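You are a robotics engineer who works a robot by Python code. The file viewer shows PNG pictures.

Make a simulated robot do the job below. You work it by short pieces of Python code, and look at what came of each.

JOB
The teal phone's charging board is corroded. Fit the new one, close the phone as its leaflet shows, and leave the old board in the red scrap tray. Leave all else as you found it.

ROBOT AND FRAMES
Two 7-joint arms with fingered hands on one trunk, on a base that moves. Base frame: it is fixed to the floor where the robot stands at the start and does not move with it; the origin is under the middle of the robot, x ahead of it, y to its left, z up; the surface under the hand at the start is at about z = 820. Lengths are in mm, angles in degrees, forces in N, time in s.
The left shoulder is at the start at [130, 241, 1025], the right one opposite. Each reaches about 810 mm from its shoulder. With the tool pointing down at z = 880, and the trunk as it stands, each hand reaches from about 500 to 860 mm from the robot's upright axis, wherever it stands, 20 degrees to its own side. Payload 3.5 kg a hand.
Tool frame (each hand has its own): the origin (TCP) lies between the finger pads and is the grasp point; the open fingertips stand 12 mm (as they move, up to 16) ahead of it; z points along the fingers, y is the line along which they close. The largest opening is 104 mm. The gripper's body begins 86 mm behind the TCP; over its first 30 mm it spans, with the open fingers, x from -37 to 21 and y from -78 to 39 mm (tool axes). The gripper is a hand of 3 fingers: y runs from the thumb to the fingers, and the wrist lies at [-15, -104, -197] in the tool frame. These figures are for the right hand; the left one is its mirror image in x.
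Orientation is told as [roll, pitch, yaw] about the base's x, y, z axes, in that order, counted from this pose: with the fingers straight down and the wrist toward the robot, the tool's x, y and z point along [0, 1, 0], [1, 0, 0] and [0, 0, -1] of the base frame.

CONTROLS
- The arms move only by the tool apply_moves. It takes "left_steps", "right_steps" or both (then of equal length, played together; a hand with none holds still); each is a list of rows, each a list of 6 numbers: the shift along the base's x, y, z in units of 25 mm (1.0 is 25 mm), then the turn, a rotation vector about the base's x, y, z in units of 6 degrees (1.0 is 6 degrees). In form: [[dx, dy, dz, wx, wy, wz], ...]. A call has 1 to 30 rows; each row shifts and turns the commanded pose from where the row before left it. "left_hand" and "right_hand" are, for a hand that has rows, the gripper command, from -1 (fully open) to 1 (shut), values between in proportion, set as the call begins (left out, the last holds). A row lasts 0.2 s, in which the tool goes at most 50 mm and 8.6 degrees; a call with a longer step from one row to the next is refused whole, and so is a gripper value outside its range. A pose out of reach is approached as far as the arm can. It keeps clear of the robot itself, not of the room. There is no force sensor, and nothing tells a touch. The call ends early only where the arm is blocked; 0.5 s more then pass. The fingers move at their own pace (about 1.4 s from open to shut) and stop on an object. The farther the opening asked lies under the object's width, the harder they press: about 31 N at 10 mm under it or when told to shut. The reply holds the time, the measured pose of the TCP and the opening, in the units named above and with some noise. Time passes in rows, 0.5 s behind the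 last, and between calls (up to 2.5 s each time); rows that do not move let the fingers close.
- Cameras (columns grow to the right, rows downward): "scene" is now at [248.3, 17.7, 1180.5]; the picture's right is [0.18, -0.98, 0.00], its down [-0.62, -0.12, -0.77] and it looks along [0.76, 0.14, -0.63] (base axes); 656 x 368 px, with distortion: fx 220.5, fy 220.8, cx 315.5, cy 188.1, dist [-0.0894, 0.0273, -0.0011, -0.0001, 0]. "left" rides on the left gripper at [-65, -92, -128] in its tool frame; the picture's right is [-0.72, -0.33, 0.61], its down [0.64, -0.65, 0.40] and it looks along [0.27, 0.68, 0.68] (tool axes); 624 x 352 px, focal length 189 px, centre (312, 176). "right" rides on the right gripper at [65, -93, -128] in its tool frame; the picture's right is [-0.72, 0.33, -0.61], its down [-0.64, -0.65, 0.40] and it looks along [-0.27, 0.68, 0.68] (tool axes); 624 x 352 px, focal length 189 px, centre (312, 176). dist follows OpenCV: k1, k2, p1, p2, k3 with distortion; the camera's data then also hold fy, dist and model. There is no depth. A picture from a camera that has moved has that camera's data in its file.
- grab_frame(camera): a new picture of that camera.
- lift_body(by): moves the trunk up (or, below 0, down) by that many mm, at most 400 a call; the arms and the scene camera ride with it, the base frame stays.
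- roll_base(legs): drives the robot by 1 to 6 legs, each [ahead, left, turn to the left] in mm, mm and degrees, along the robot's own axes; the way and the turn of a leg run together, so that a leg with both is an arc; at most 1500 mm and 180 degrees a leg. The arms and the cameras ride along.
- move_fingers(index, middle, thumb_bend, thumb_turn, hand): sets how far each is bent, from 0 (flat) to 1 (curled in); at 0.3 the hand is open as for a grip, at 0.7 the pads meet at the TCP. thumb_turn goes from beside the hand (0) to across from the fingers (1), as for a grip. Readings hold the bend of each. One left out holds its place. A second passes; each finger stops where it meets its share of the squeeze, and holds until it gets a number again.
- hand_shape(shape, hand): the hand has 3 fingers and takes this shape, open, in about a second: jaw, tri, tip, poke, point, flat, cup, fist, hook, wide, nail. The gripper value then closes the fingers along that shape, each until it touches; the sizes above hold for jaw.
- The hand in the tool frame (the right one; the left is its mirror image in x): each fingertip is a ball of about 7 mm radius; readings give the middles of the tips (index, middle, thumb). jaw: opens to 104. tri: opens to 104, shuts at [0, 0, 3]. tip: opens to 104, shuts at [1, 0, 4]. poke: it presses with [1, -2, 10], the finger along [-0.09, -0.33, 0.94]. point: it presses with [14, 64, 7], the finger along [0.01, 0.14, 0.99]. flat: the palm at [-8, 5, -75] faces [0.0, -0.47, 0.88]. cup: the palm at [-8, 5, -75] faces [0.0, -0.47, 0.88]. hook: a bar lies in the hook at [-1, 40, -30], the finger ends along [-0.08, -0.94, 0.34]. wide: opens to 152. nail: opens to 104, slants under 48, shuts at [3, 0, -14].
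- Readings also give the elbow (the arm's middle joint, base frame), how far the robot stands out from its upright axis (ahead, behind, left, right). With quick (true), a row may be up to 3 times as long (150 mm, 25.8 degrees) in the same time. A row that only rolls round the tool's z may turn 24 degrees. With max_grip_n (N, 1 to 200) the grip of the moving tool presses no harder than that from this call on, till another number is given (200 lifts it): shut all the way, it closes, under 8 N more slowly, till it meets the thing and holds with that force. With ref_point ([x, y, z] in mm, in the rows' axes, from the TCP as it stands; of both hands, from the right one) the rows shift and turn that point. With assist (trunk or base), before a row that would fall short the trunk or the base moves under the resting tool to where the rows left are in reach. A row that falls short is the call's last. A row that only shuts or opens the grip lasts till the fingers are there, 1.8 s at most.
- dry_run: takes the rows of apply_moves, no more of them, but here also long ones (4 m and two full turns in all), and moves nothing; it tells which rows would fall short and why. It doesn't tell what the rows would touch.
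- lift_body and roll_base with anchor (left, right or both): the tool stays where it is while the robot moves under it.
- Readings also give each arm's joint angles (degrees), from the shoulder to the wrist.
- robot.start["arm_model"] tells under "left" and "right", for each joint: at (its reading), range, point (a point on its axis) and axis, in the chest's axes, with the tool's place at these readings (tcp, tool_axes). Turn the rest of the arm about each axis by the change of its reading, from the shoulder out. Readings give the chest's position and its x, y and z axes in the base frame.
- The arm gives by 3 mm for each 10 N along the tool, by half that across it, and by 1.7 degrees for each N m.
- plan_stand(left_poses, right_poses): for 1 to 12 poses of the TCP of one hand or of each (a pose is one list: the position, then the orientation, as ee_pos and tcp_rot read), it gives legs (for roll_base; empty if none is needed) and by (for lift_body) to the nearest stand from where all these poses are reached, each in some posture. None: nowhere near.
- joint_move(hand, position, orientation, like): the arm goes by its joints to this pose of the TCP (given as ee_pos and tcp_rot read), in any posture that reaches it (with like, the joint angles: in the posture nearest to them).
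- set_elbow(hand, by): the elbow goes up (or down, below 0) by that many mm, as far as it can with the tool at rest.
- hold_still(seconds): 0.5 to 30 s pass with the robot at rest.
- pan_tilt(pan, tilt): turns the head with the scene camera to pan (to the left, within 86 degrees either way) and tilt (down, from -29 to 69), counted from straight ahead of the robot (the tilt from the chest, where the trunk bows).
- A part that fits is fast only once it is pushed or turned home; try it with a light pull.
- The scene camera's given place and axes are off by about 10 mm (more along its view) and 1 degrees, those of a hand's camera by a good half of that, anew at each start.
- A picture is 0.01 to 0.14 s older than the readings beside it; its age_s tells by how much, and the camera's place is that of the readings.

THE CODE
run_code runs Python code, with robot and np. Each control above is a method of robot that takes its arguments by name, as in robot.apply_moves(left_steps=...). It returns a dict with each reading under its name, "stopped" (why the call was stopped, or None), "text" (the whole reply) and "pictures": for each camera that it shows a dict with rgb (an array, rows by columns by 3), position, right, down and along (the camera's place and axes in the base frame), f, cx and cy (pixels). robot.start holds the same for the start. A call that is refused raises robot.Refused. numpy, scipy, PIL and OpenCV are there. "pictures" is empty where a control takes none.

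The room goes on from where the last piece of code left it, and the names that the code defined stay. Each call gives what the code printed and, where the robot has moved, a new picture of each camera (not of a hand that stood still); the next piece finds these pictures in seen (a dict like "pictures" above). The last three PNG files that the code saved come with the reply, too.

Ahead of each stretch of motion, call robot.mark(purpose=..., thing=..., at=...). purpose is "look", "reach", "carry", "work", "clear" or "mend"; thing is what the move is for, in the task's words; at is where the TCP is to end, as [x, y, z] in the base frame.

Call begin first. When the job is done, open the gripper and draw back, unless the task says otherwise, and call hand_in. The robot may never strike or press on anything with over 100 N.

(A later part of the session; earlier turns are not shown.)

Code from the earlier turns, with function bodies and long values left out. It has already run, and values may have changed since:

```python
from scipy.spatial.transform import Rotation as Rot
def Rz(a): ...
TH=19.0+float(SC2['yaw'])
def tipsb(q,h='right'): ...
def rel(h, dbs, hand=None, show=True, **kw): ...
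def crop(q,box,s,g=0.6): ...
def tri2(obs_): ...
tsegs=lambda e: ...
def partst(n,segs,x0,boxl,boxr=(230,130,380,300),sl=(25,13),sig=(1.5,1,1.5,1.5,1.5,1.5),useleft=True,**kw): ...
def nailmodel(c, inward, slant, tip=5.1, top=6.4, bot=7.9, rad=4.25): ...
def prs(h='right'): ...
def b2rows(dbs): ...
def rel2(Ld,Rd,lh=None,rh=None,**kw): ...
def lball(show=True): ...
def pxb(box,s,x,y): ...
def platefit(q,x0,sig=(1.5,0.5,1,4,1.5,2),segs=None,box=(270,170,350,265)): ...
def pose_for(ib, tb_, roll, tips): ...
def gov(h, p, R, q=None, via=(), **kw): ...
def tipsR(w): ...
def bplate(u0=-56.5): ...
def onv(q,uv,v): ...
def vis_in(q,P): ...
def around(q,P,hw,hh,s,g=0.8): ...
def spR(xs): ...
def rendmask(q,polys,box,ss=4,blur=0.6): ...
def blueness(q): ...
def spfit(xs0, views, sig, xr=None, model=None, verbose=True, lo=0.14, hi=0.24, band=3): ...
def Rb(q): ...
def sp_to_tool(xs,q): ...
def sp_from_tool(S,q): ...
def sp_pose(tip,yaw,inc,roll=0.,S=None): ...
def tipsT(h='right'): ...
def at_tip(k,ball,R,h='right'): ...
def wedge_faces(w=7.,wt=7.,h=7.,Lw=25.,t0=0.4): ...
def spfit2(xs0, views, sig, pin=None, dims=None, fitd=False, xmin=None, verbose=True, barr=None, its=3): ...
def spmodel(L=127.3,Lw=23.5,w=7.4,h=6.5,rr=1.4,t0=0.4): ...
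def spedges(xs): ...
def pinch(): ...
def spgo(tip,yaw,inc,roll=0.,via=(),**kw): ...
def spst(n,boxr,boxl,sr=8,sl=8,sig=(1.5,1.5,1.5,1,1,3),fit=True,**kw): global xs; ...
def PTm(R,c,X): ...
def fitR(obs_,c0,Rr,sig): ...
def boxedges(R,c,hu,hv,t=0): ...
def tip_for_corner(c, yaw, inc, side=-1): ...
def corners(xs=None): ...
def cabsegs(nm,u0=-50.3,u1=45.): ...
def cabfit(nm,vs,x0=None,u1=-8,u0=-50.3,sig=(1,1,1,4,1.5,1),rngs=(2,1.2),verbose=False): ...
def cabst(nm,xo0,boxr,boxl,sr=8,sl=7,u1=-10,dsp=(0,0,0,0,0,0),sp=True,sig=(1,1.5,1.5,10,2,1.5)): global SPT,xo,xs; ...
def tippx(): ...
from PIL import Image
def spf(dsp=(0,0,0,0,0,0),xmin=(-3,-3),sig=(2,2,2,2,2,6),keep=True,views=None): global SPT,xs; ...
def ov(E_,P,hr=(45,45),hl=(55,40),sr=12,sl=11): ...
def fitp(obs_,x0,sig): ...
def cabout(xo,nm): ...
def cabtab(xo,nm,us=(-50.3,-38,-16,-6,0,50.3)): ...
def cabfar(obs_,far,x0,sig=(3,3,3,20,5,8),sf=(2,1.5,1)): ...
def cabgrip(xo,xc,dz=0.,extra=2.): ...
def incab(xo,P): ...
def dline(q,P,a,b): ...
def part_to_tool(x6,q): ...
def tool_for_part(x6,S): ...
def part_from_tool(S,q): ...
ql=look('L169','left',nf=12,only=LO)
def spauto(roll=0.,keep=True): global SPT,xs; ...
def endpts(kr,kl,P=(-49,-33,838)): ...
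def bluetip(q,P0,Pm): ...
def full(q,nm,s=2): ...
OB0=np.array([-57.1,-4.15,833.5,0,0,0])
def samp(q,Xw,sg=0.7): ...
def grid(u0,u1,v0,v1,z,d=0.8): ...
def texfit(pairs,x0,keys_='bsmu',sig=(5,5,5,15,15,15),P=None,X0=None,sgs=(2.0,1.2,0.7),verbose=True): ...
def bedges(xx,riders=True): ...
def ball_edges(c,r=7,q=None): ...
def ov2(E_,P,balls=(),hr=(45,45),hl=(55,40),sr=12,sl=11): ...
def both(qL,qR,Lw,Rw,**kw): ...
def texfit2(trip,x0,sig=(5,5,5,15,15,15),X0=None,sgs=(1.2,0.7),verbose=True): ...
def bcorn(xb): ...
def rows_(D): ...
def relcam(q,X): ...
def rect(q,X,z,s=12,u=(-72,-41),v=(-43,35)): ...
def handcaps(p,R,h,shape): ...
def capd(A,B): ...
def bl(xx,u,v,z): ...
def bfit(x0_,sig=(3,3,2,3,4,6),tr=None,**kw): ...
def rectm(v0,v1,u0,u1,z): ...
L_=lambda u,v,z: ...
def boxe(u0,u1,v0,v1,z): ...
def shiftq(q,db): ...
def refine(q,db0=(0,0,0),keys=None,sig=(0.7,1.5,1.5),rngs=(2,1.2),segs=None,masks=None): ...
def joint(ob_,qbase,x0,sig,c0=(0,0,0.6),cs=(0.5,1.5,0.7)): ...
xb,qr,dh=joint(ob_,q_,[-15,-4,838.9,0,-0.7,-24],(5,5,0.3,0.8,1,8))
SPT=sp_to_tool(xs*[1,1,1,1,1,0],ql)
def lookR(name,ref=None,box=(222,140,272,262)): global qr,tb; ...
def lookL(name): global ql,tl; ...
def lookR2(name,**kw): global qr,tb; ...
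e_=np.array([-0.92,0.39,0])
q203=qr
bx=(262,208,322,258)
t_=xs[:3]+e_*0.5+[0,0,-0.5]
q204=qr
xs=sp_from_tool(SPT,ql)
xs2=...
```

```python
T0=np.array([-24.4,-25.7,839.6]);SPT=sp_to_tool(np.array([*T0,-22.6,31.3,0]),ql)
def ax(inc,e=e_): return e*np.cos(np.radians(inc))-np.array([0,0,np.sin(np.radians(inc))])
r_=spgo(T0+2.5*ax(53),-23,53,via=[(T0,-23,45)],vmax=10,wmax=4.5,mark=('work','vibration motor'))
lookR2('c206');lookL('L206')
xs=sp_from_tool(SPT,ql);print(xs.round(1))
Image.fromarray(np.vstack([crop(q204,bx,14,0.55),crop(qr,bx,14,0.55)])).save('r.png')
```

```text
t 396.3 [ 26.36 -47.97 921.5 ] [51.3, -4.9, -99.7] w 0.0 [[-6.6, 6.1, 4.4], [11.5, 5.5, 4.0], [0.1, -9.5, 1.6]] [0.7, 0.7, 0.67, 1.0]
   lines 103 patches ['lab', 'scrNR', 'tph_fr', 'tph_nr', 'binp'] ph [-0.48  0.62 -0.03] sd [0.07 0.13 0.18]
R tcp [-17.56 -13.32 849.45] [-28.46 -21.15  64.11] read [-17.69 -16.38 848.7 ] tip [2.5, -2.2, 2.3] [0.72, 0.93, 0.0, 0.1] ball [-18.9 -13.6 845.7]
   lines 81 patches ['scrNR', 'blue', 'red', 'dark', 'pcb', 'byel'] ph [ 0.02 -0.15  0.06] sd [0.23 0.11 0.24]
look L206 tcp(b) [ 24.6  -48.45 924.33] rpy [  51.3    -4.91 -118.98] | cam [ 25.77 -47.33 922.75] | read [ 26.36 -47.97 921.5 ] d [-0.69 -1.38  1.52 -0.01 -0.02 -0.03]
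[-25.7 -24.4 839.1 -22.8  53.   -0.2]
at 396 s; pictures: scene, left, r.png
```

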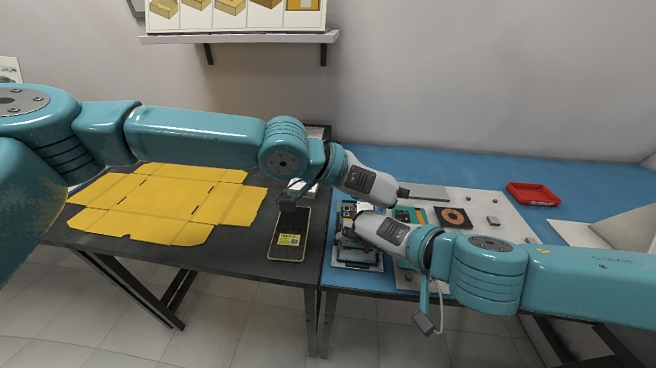

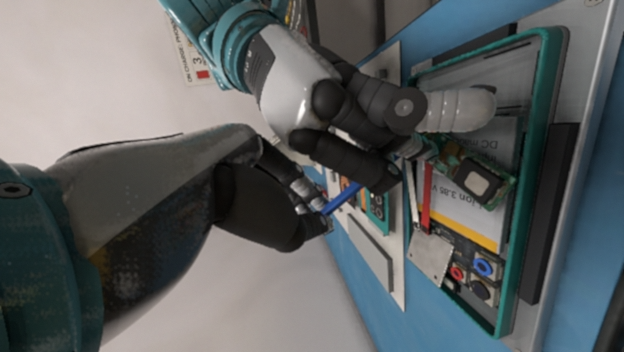

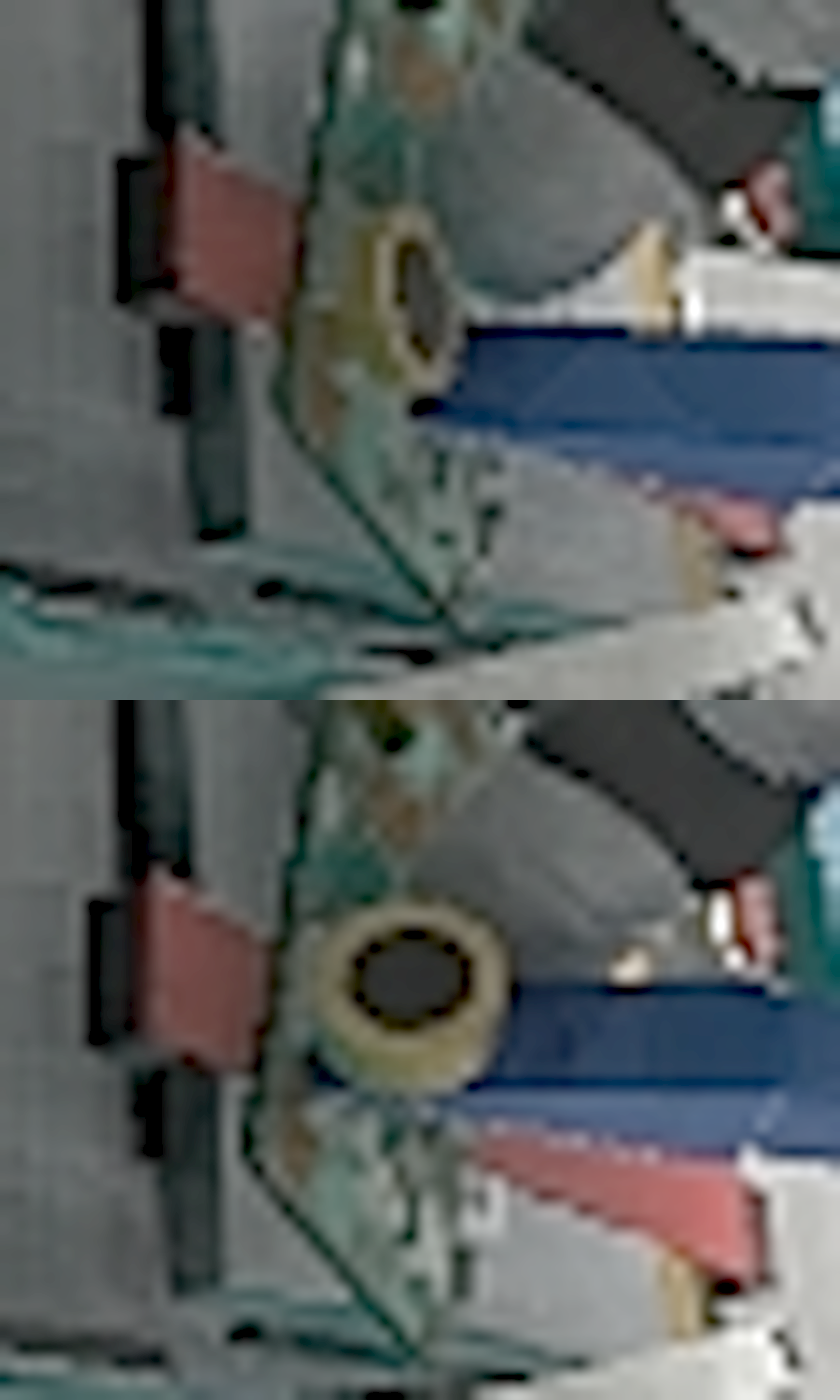

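```python
T1=xs[:3].copy()
r_=spgo(T1-15*e_+[0,0,7],-23,42,via=[(T1-3*e_+[0,0,2],-23,50),(T1-7*e_+[0,0,3.8],-23,46),(T1-11*e_+[0,0,5],-23,43)],vmax=3.5,wmax=2,mark=('clear','vibration motor'))
q206=qr
lookR2('c207');lookL('L207')
xs=sp_from_tool(SPT,ql);print(xs.round(1))
Image.fromarray(np.vstack([crop(q206,bx,14,0.55),crop(qr,bx,14,0.55)])).save('r.png')
Image.fromarray(around(ql,(-15,-10,840),80,70,7,0.6)[0]).save('l.png')
```

```text
t 398.8 [ 53.7  -60.06 914.8 ] [40.4, -6.0, -99.0] w 0.2 [[-5.6, 4.7, 3.9], [11.5, 5.5, 4.0], [0.6, -11.1, 2.6]] [0.7, 0.7, 0.67, 1.0]
   lines 101 patches ['lab', 'scrNR', 'tph_nr', 'binp'] ph [-0.41  0.61 -0.02] sd [0.07 0.13 0.19]
R tcp [-17.55 -13.55 849.47] [-28.49 -21.08  64.16] read [-17.66 -16.61 848.7 ] tip [2.5, -2.2, 2.3] [0.72, 0.93, 0.0, 0.08] ball [-18.9 -13.9 845.7]
   lines 33 patches ['blue', 'red', 'dark', 'pcb', 'bLi', 'byel'] ph [ 0.92 -0.12  0.07] sd [0.37 0.34 0.35]
look L207 tcp(b) [ 52.66 -59.66 917.95] rpy [  40.32   -5.93 -118.35] | cam [ 53.99 -58.9  915.69] | read [ 53.7  -60.06 914.8 ] d [-1.04 -1.12  2.12 -0.01 -0.06 -0.01]
[-11.4 -29.2 844.9 -23.3  42.   -0.1]
at 399 s; pictures: scene, left, r.png, l.png
```

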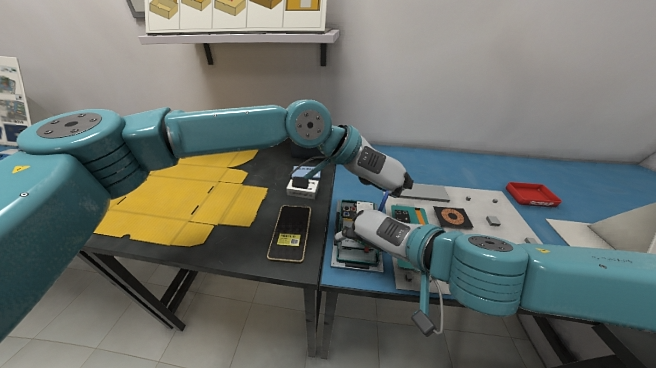

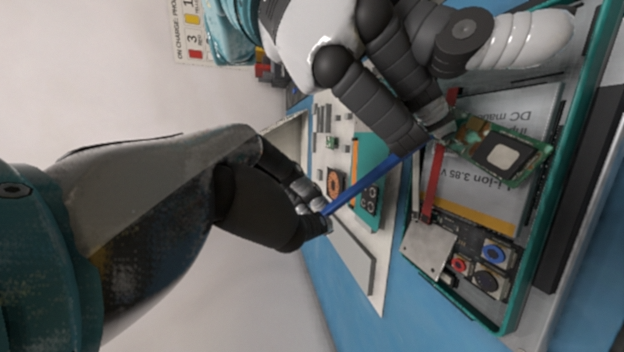

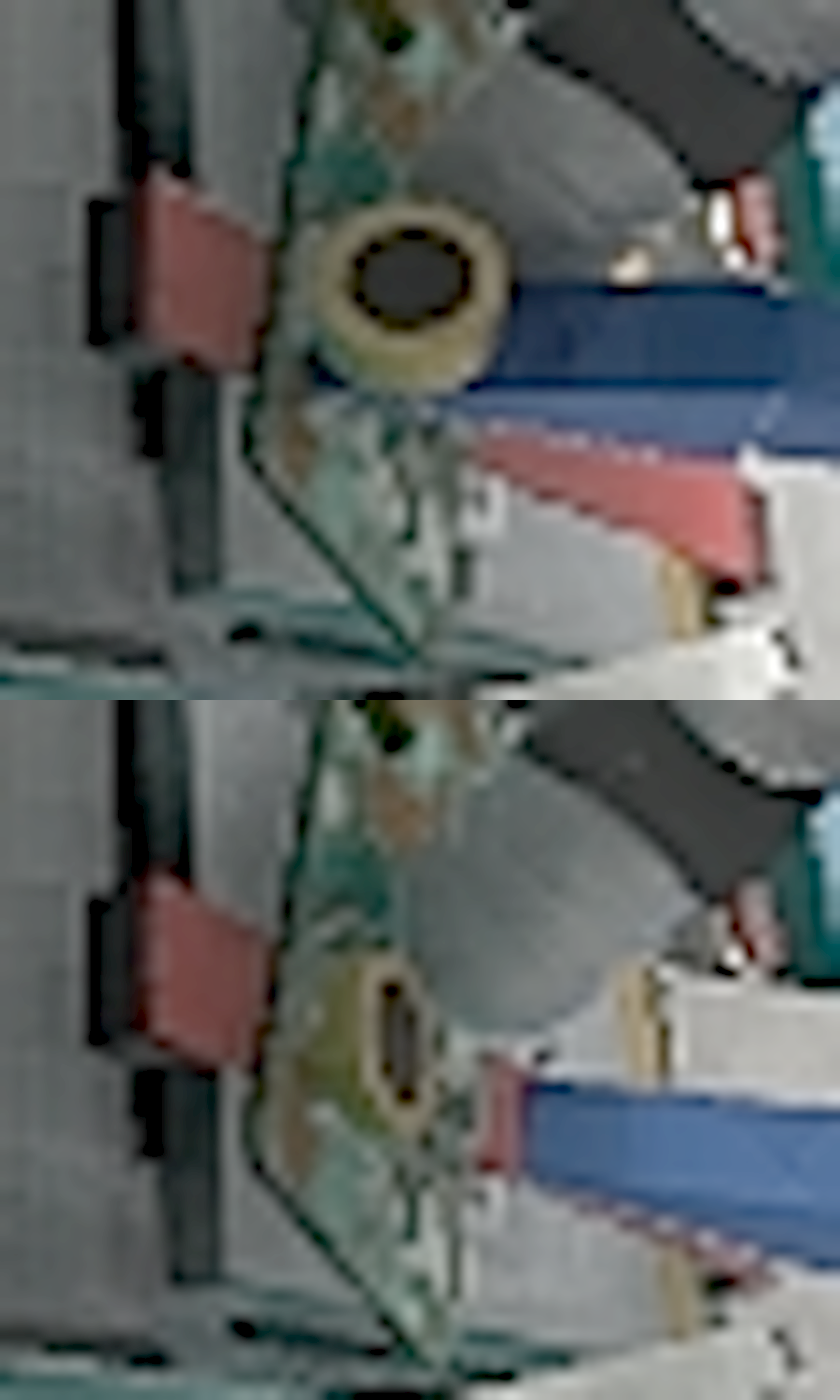

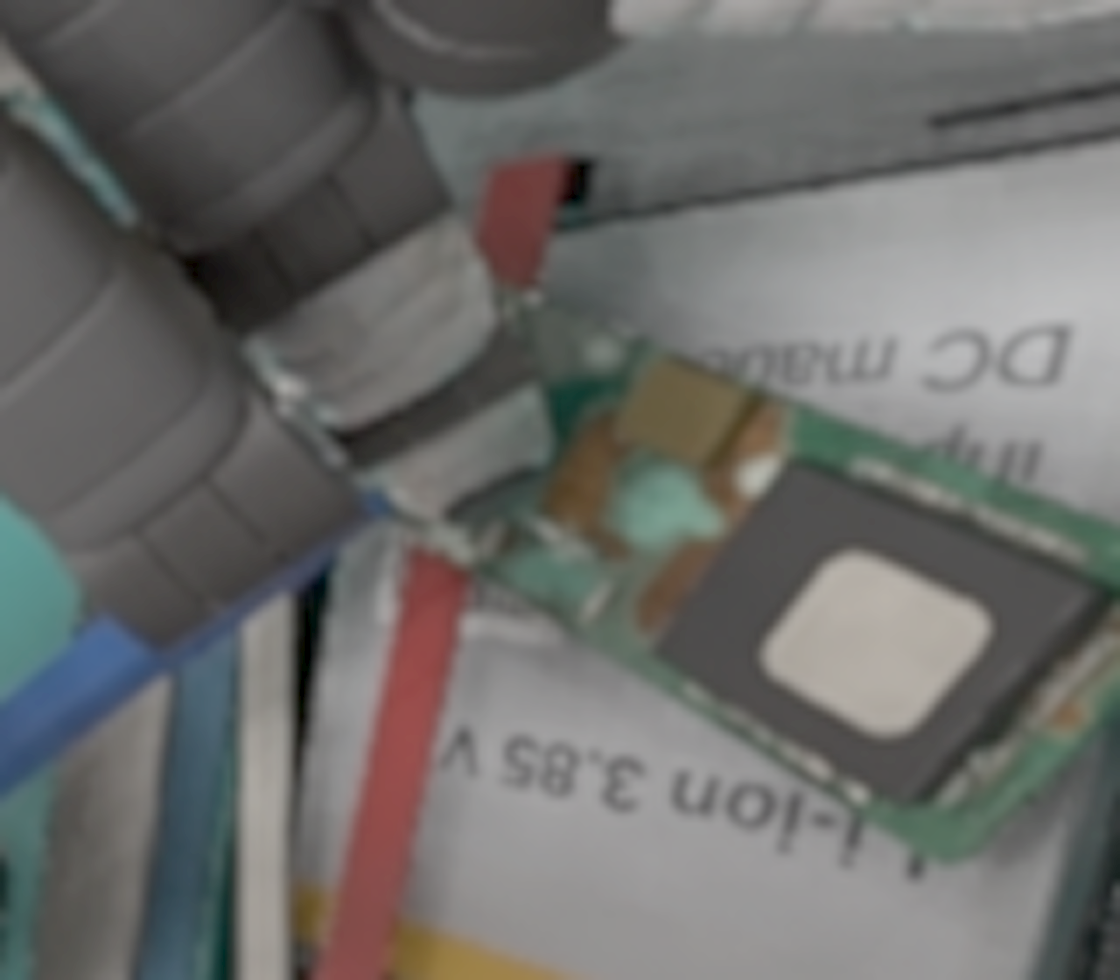

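```python
tS=bl(xb,-43.0,16.5,837.0);print(tS)
for inc in (45,53,58):
    pL=sp_pose(tS+5*e_,-23,inc);print(inc,capd(handcaps(pL[0],pL[1],'left','jaw'),handcaps(qr['tcp'],qr['Rt'],'right','poke')))
r_=spgo(tS,-23,48,via=[((3,-20,850),-23,44),((9,2,848),-23,47)],vmax=10,wmax=4,mark=('reach','speaker'))
lookR2('c208');lookL('L208')
spauto(keep=False)
ov2(bedges(xb)+spedges(xs),tS+[-6,0,0],[],hr=(45,45),hl=(65,60),sr=12,sl=9)
```

```text
[  6.05   9.88 843.54]
45 (np.float64(34.5), 1, 6)
53 (np.float64(21.8), 1, 6)
58 (np.float64(14.3), 1, 6)
t 400.7 [ 63.66 -18.21 923.1 ] [46.0, -5.3, -99.1] w 0.2 [[-5.6, 4.7, 3.9], [11.5, 5.5, 4.0], [0.6, -11.1, 2.6]] [0.7, 0.7, 0.67, 1.0]
   lines 100 patches ['lab', 'scrNR', 'tph_nr', 'binp'] ph [-0.4   0.6  -0.02] sd [0.07 0.13 0.18]
R tcp [-17.61 -13.68 849.47] [-28.53 -21.08  64.2 ] read [-17.7 -16.7 848.7] tip [2.5, -2.2, 2.3] [0.72, 0.93, 0.0, 0.09] ball [-19.  -14.  845.7]
   lines 109 patches ['blue', 'dark', 'pcb'] ph [ 0.   -0.41  0.14] sd [0.33 0.14 0.32]
look L208 tcp(b) [ 62.19 -19.42 924.59] rpy [  45.95   -5.16 -118.39] | cam [ 63.47 -17.62 923.32] | read [ 63.66 -18.21 923.1 ] d [-0.56 -2.03  1.18 -0.02 -0.03 -0.04]
auto [  5.3   4.5 878.3 -20.5  30.8   0. ] [28.88, 28.88] 78.1 | pred [  5.    7.9 844.9 -23.   47.7   0.2]
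spudger [  8.31   5.63 878.59 -20.78  31.77  43.42] sd [0.22 0.19 0.21 0.25 0.19 1.02] cost 611
[[8.59, 2.8, 876.54], [8.03, 8.45, 880.63]]
r.png (254, 157, 344, 247) 12
l.png (365, 72, 495, 192) 9
at 401 s; pictures: scene, left, r.png, l.png
```

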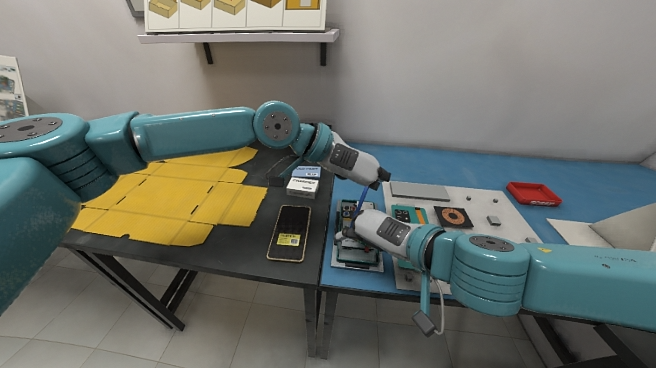

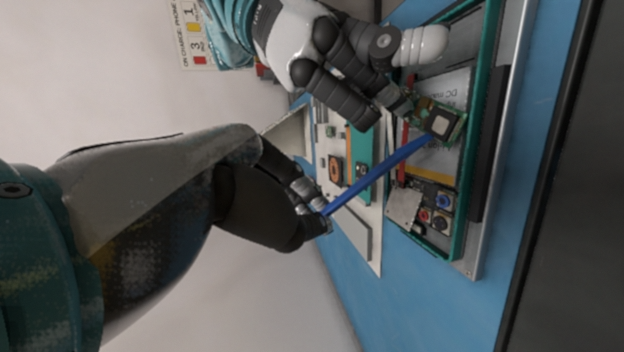

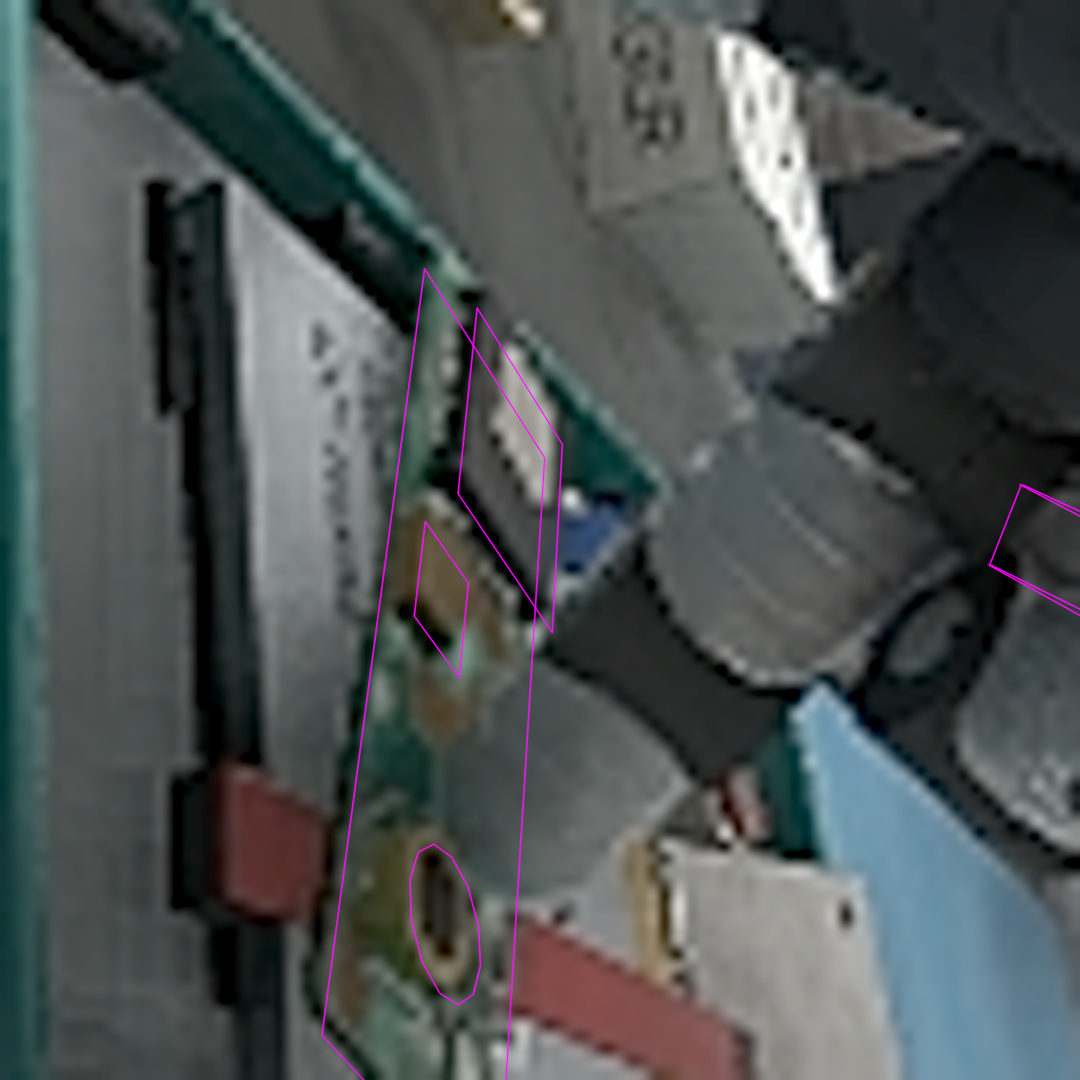

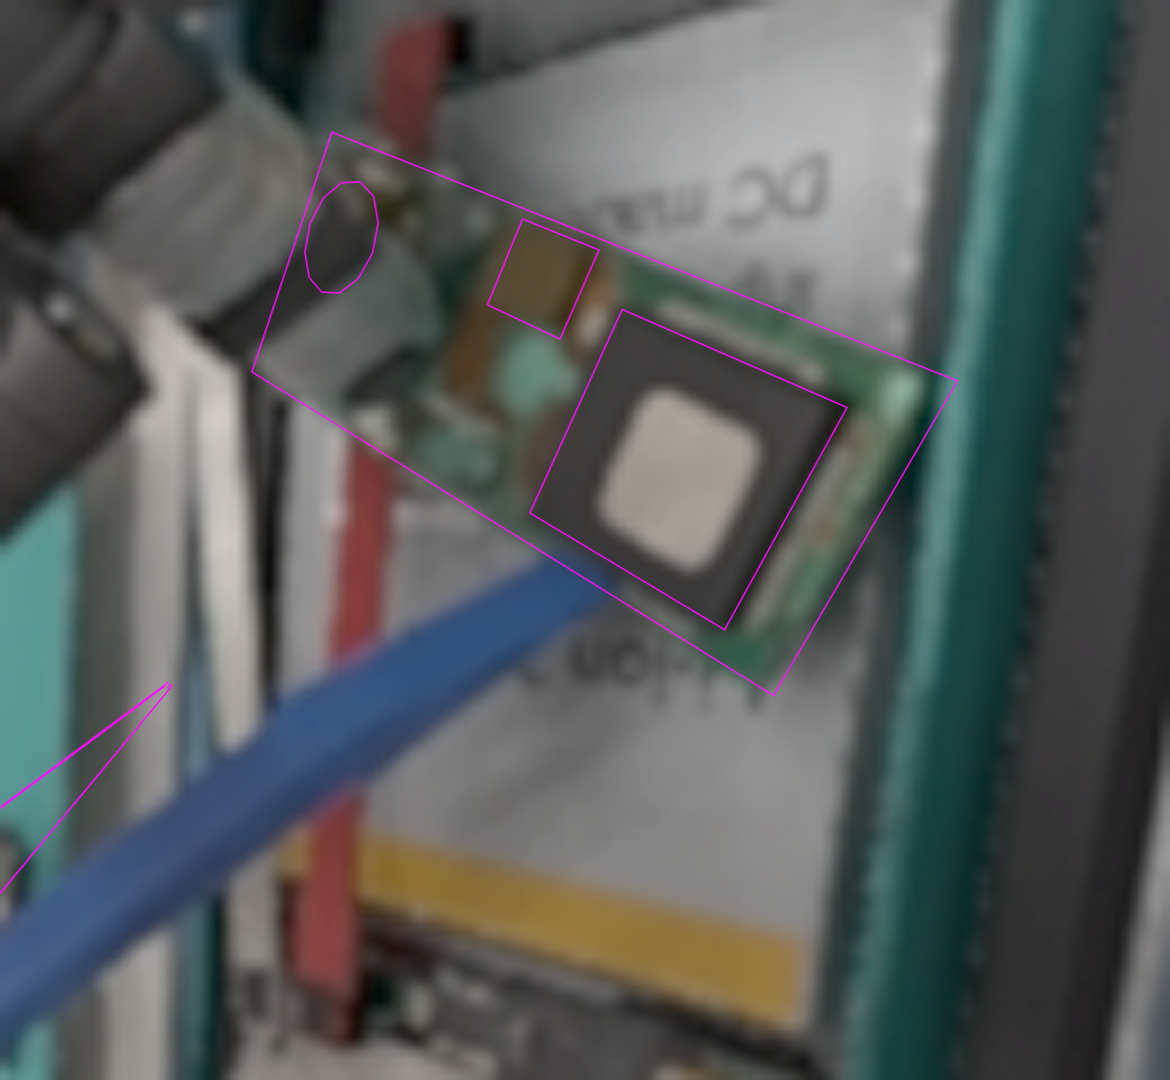

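```python
br_=(254,157,344,247);bl_=(365,72,495,192)
Rb=Rot.from_euler('xyz',xb[3:],degrees=True).as_matrix();loc=lambda P:(Rb.T@(np.array(P)-xb[:3])+OB0[:3]).round(1)
for a,b in (((560,574),(562,545)),((563,515),(622,580))):
    P,e=tri2([(qr,pxb(br_,12,*a)),(ql,pxb(bl_,9,*b))]);print(P,e,loc(P))
for a,b in (((478,300),(845,408)),((458,488),(622,310))):
    P,e=tri2([(qr,pxb(br_,12,*a)),(ql,pxb(bl_,9,*b))]);print('spk corner',P,e,loc(P))
xs=spfit2(sp_from_tool(SPT,ql)+[-1,2,-2,0,0,0],[ql],(3,2,3,2,2,3),pin=(103,pinch(),np.array([3,1.5,1.5])),xmin=[-3],barr=[(22,90)]);print(loc(xs[:3]))
ov2(spedges(xs),tS+[-4,0,0],[],hr=(22,22),hl=(40,40),sr=24,sl=14)
```

```text
[ -0.54   7.78 844.16] [0.42, 0.42] [-48.2  12.  837.9]
[  2.05  13.87 844.25] [0.37, 0.37] [-48.2  18.6 837.9]
spk corner [ -9.8   29.2  843.34] [0.2, 0.2] [-65.2  28.  837.5]
spk corner [-18.13   9.55 842.7 ] [0.11, 0.11] [-65.1   6.6 837.3]
Traceback (most recent call last):
  File "code392", line 7, in <module>
    xs=spfit2(sp_from_tool(SPT,ql)+[-1,2,-2,0,0,0],[ql],(3,2,3,2,2,3),pin=(103,pinch(),np.array([3,1.5,1.5])),xmin=[-3],barr=[(22,90)]);print(loc(xs[:3]))
              ~~~~~~~~~~~~^^^^^^^^
  File "code226", line 6, in sp_from_tool
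    e=Rot.from_matrix(Rb(q)@S[1]).as_euler('ZYX',degrees=True);return np.concatenate([w2b(q['tcp'])+Rb(q)@S[0],[e[0],-e[1],e[2]]])
                      ~~^^^
TypeError: 'numpy.ndarray' object is not callable
at 401 s; pictures: none, as the robot has not moved
```

```python
import types
Rbd=Rb
def Rb(q): return Rz(-TH)@q['Rt']
loc=lambda P:(Rot.from_euler('xyz',xb[3:],degrees=True).as_matrix().T@(np.array(P)-xb[:3])+OB0[:3]).round(1)
mine={'full','samp','grid','gb','gs','gm','gu','rect','relcam','bl','both','joint','refine','ax','pin','mk','bx','E','L_','loc','e_','T0','T1','Rq','pk','Rp','xd','xb','best','ims','ims2','q_','r_','t_','D','Ld','Rd','Lw','Rw','P','e','a','b','s','k','o','A','B','dh','tM','tS','rows_','boxe','shiftq','handcaps','capd','bfit','rectm','mk','q','d','im','box','x_','xx','c_','inc','nm','pL','pR','yw'}
def names(c):
    s=set(c.co_names)
    for k_ in c.co_consts:
        if isinstance(k_,types.CodeType): s|=names(k_)
    return s
import dis
def gl(c):
    s={i.argval for i in dis.get_instructions(c) if i.opname=='LOAD_GLOBAL'}
    for k_ in c.co_consts:
        if isinstance(k_,types.CodeType): s|=gl(k_)
    return s
for n_,f_ in list(globals().items()):
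    if isinstance(f_,types.FunctionType) and f_.__code__.co_filename.startswith('code') and int(f_.__code__.co_filename[4:])<342:
        u_=gl(f_.__code__)&mine
        if u_: print(n_,u_)
print(sp_from_tool(SPT,ql).round(1))
```

```text
search {'e'}
coversegs {'rect'}
coilsegs {'rect'}
tsegs {'rect'}
[  5.    7.9 844.9 -23.   47.7   0.2]
at 401 s; pictures: none, as the robot has not moved
```

```python
import linecache
rectify=rect
ls_=linecache.cache['code62'][2];i0=[i for i,l_ in enumerate(ls_) if l_.startswith('def rect(')][0];i1=i0+1
while ls_[i1].startswith(' '): i1+=1
src_=''.join(ls_[i0:i1]);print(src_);exec(src_,globals())
xs=spfit2(sp_from_tool(SPT,ql)+[-3,2,-1,0,0,0],[ql],(3,2,3,2,2,3),pin=(103,pinch(),np.array([3,1.5,1.5])),xmin=[-3],barr=[(22,90)]);print(loc(xs[:3]))
ov2(spedges(xs),tS+[-4,0,0],[],hr=(22,22),hl=(40,40),sr=24,sl=14)
```

```text
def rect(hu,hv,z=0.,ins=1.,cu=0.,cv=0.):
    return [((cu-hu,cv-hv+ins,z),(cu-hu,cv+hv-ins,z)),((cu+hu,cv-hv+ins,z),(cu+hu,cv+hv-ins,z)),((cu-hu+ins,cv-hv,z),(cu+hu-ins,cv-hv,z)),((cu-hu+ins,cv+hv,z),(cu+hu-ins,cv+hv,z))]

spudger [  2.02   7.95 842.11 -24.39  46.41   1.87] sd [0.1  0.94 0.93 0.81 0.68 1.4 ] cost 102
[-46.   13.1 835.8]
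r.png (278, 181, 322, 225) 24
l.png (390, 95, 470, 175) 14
at 401 s; pictures: r.png, l.png
```

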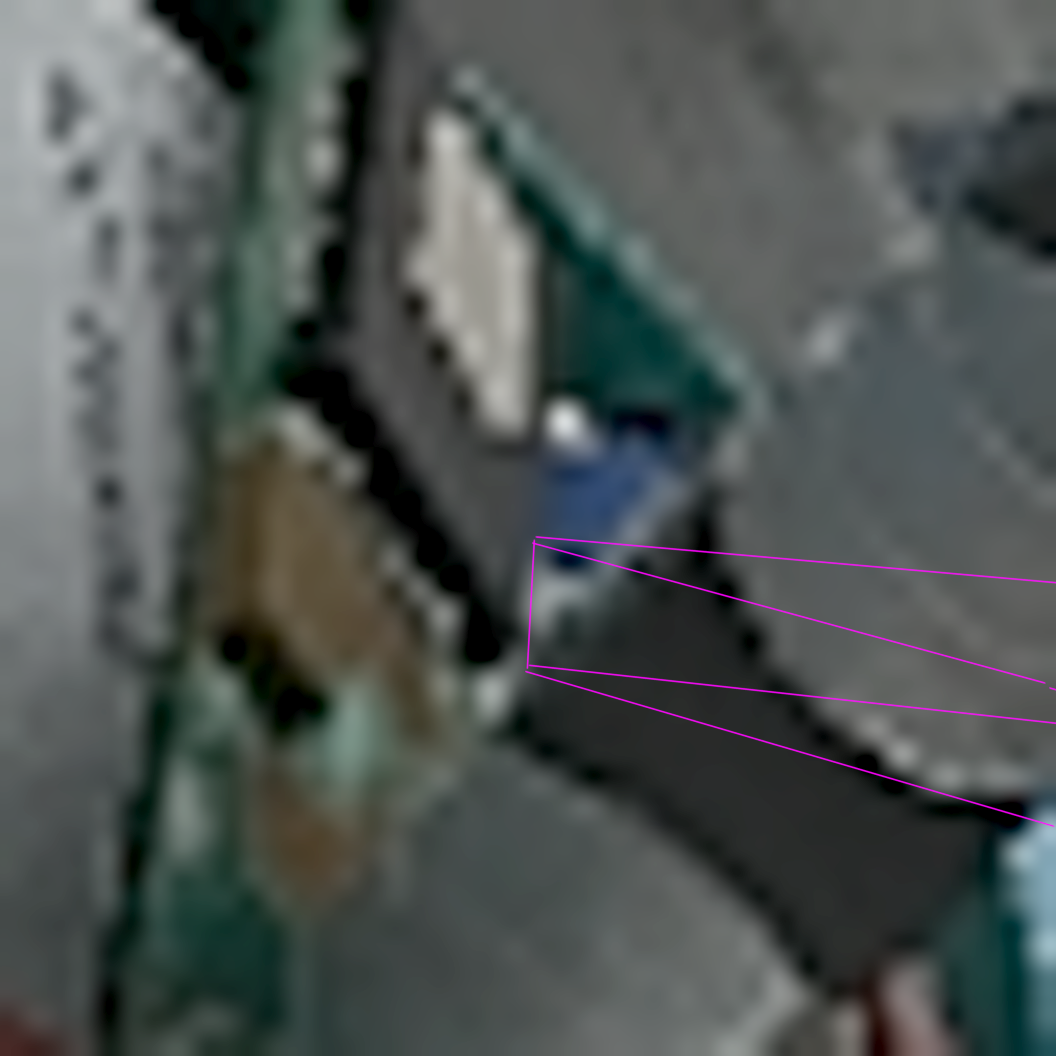

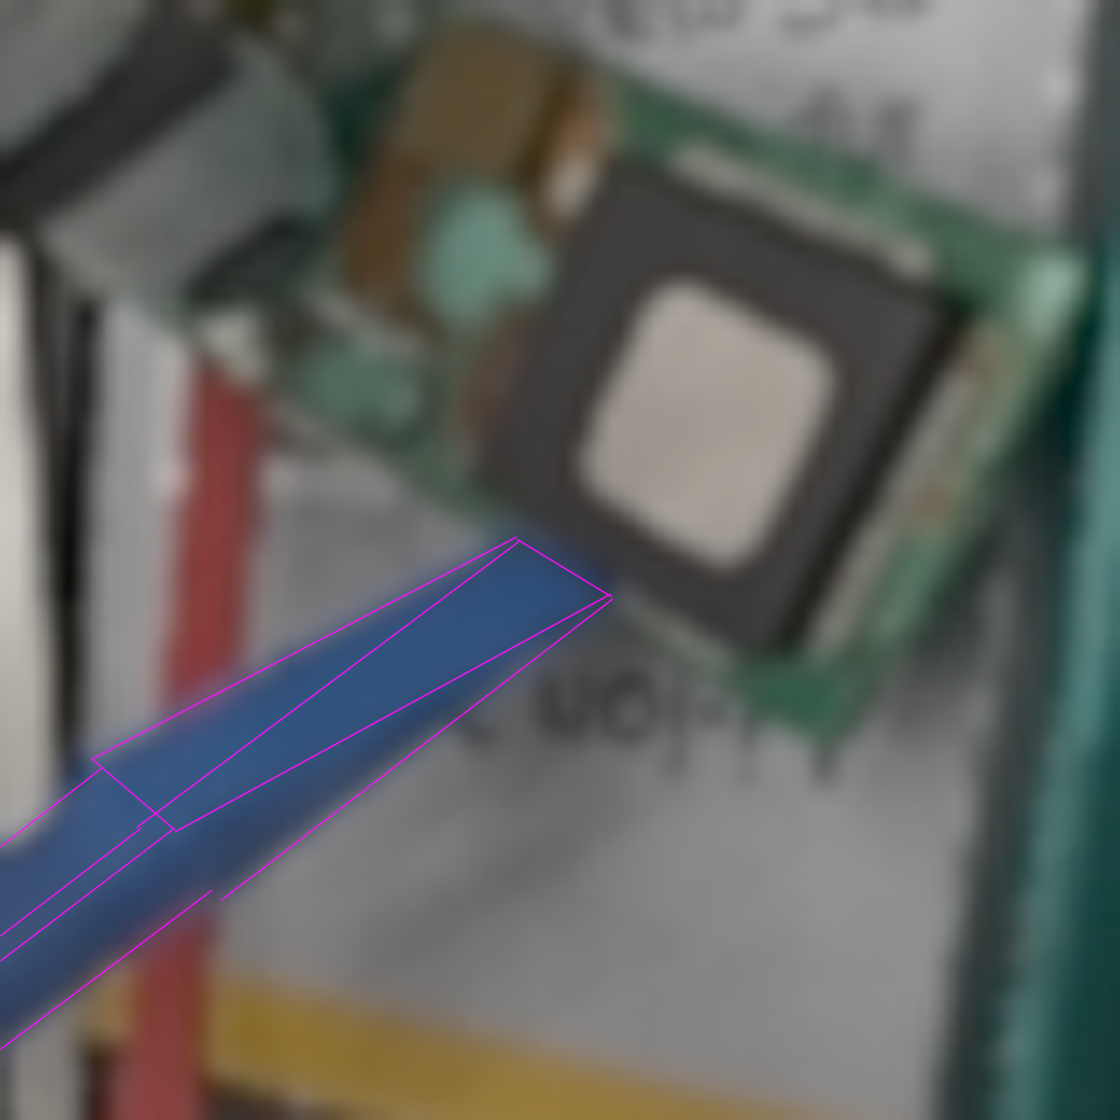

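```python
T0=np.array([1.2,10.6,843.3]);SPT=sp_to_tool(np.array([*T0,-24,47.5,0]),ql)
r_=spgo(T0-0.4*e_+[0,0,-2.8],-24,54,via=[(T0-0.6*e_+[0,0,-0.5],-24,50)],vmax=5,wmax=2.2,mark=('work','speaker'))
q208,l208=qr,ql
lookR2('c209');lookL('L209')
xs=sp_from_tool(SPT,ql);print(xs.round(1),loc(xs[:3]))
ov2(spedges(xs)[:0],tS+[-4,0,0],[],hr=(22,22),hl=(40,40),sr=24,sl=14)
```

```text
t 402.1 [ 55.47 -13.76 927.  ] [52.8, -4.6, -99.9] w 0.3 [[-5.6, 4.7, 3.9], [11.5, 5.5, 4.0], [0.6, -11.1, 2.6]] [0.7, 0.7, 0.67, 1.0]
   lines 99 patches ['lab', 'scrNR', 'tph_nr', 'binp'] ph [-0.48  0.64 -0.03] sd [0.06 0.13 0.19]
R tcp [-17.66 -13.7  849.48] [-28.52 -21.09  64.21] read [-17.79 -16.67 848.7 ] tip [2.5, -2.2, 2.3] [0.72, 0.93, 0.0, 0.09] ball [-19.  -14.  845.7]
   lines 114 patches ['blue', 'red', 'dark', 'pcb'] ph [ 0.2  -0.17  0.13] sd [0.32 0.14 0.31]
look L209 tcp(b) [ 53.68 -14.93 929.31] rpy [  52.84   -4.53 -119.08] | cam [ 56.17 -14.62 927.31] | read [ 55.47 -13.76 927.  ] d [-2.19 -1.04  1.93 -0.04  0.   -0.03]
[  2.2  11.1 840.4 -24.2  54.4   0.1] [-47.2  16.  834.1]
r.png (278, 181, 322, 225) 24
l.png (386, 94, 466, 174) 14
at 402 s; pictures: scene, left, r.png, l.png
```

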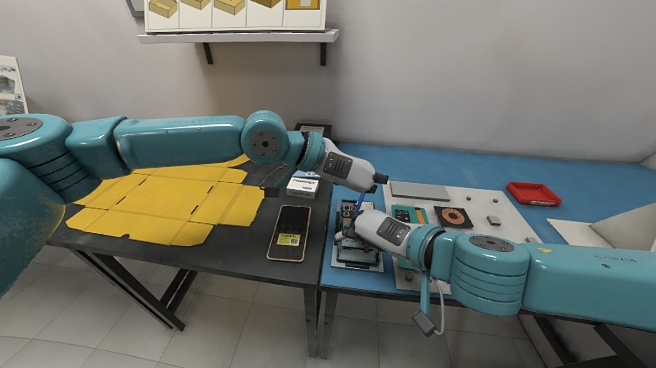

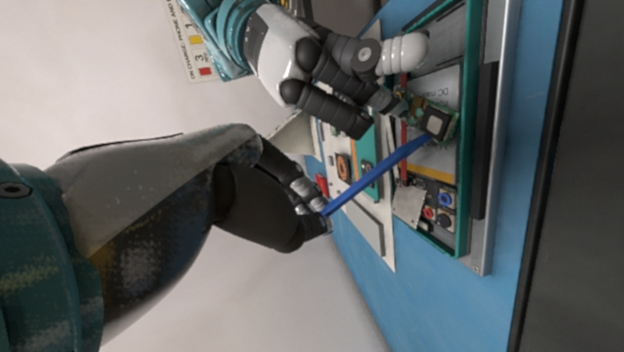

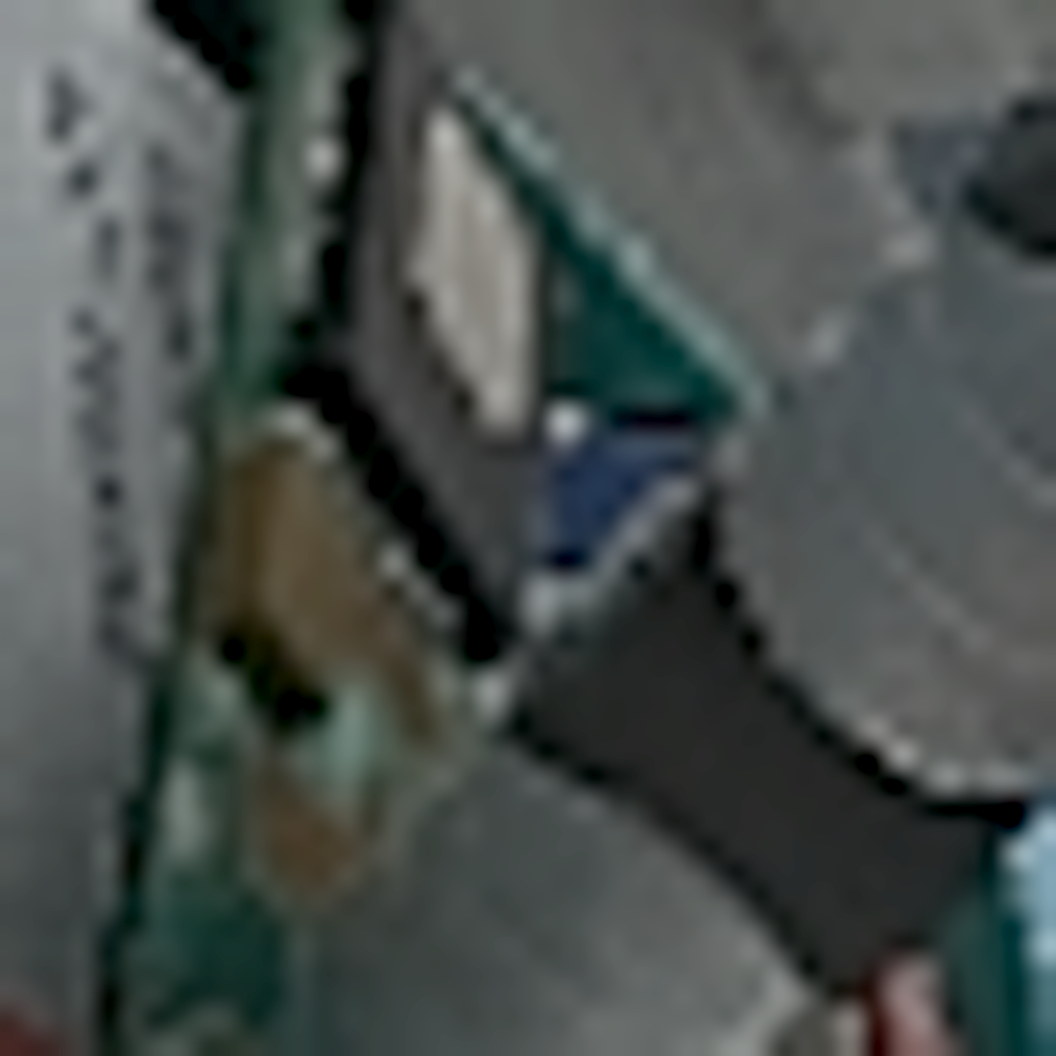

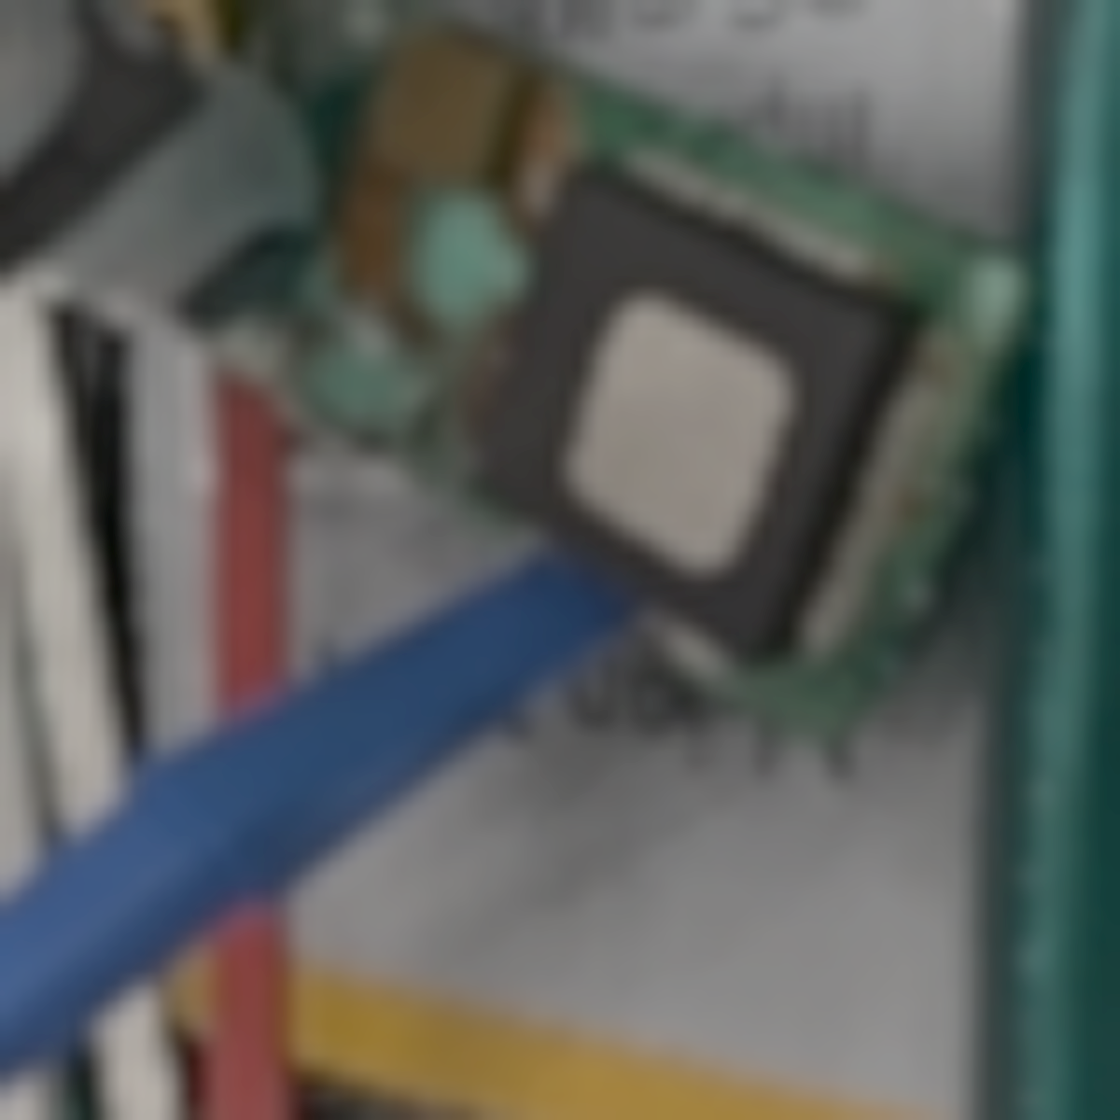

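```python
for q,x0_ in ((l208,np.array([*T0,-24,47.5,0])),(ql,xs)):
    Pn=tipsb(q,'left');Pn=(Pn[2]+0.63*Pn[0]+0.37*Pn[1])/2-[0,0,0.7]
    x_=spfit2(x0_,[q],(3,0.3,3,2,2,3),pin=(104,Pn,np.array([3,1.5,1.5])),xmin=[5],barr=[(20,90)]);print(loc(x_[:3]),'len',np.linalg.norm(Pn-x_[:3]).round(1))
ov2(spedges(x_),tS+[-4,0,0],[],hr=(22,22),hl=(40,40),sr=24,sl=14)
```

```text
spudger [  2.42  10.32 845.95 -26.25  44.67   1.52] sd [0.16 0.29 0.44 0.59 0.51 1.16] cost 84
[-46.4  15.5 839.6] len 103.0
spudger [  2.24  10.76 842.75 -25.64  51.5    7.15] sd [0.15 0.29 0.43 0.73 0.54 1.42] cost 89
[-46.9  15.8 836.4] len 103.8
r.png (278, 181, 322, 225) 24
l.png (386, 94, 466, 174) 14
at 402 s; pictures: r.png, l.png
```

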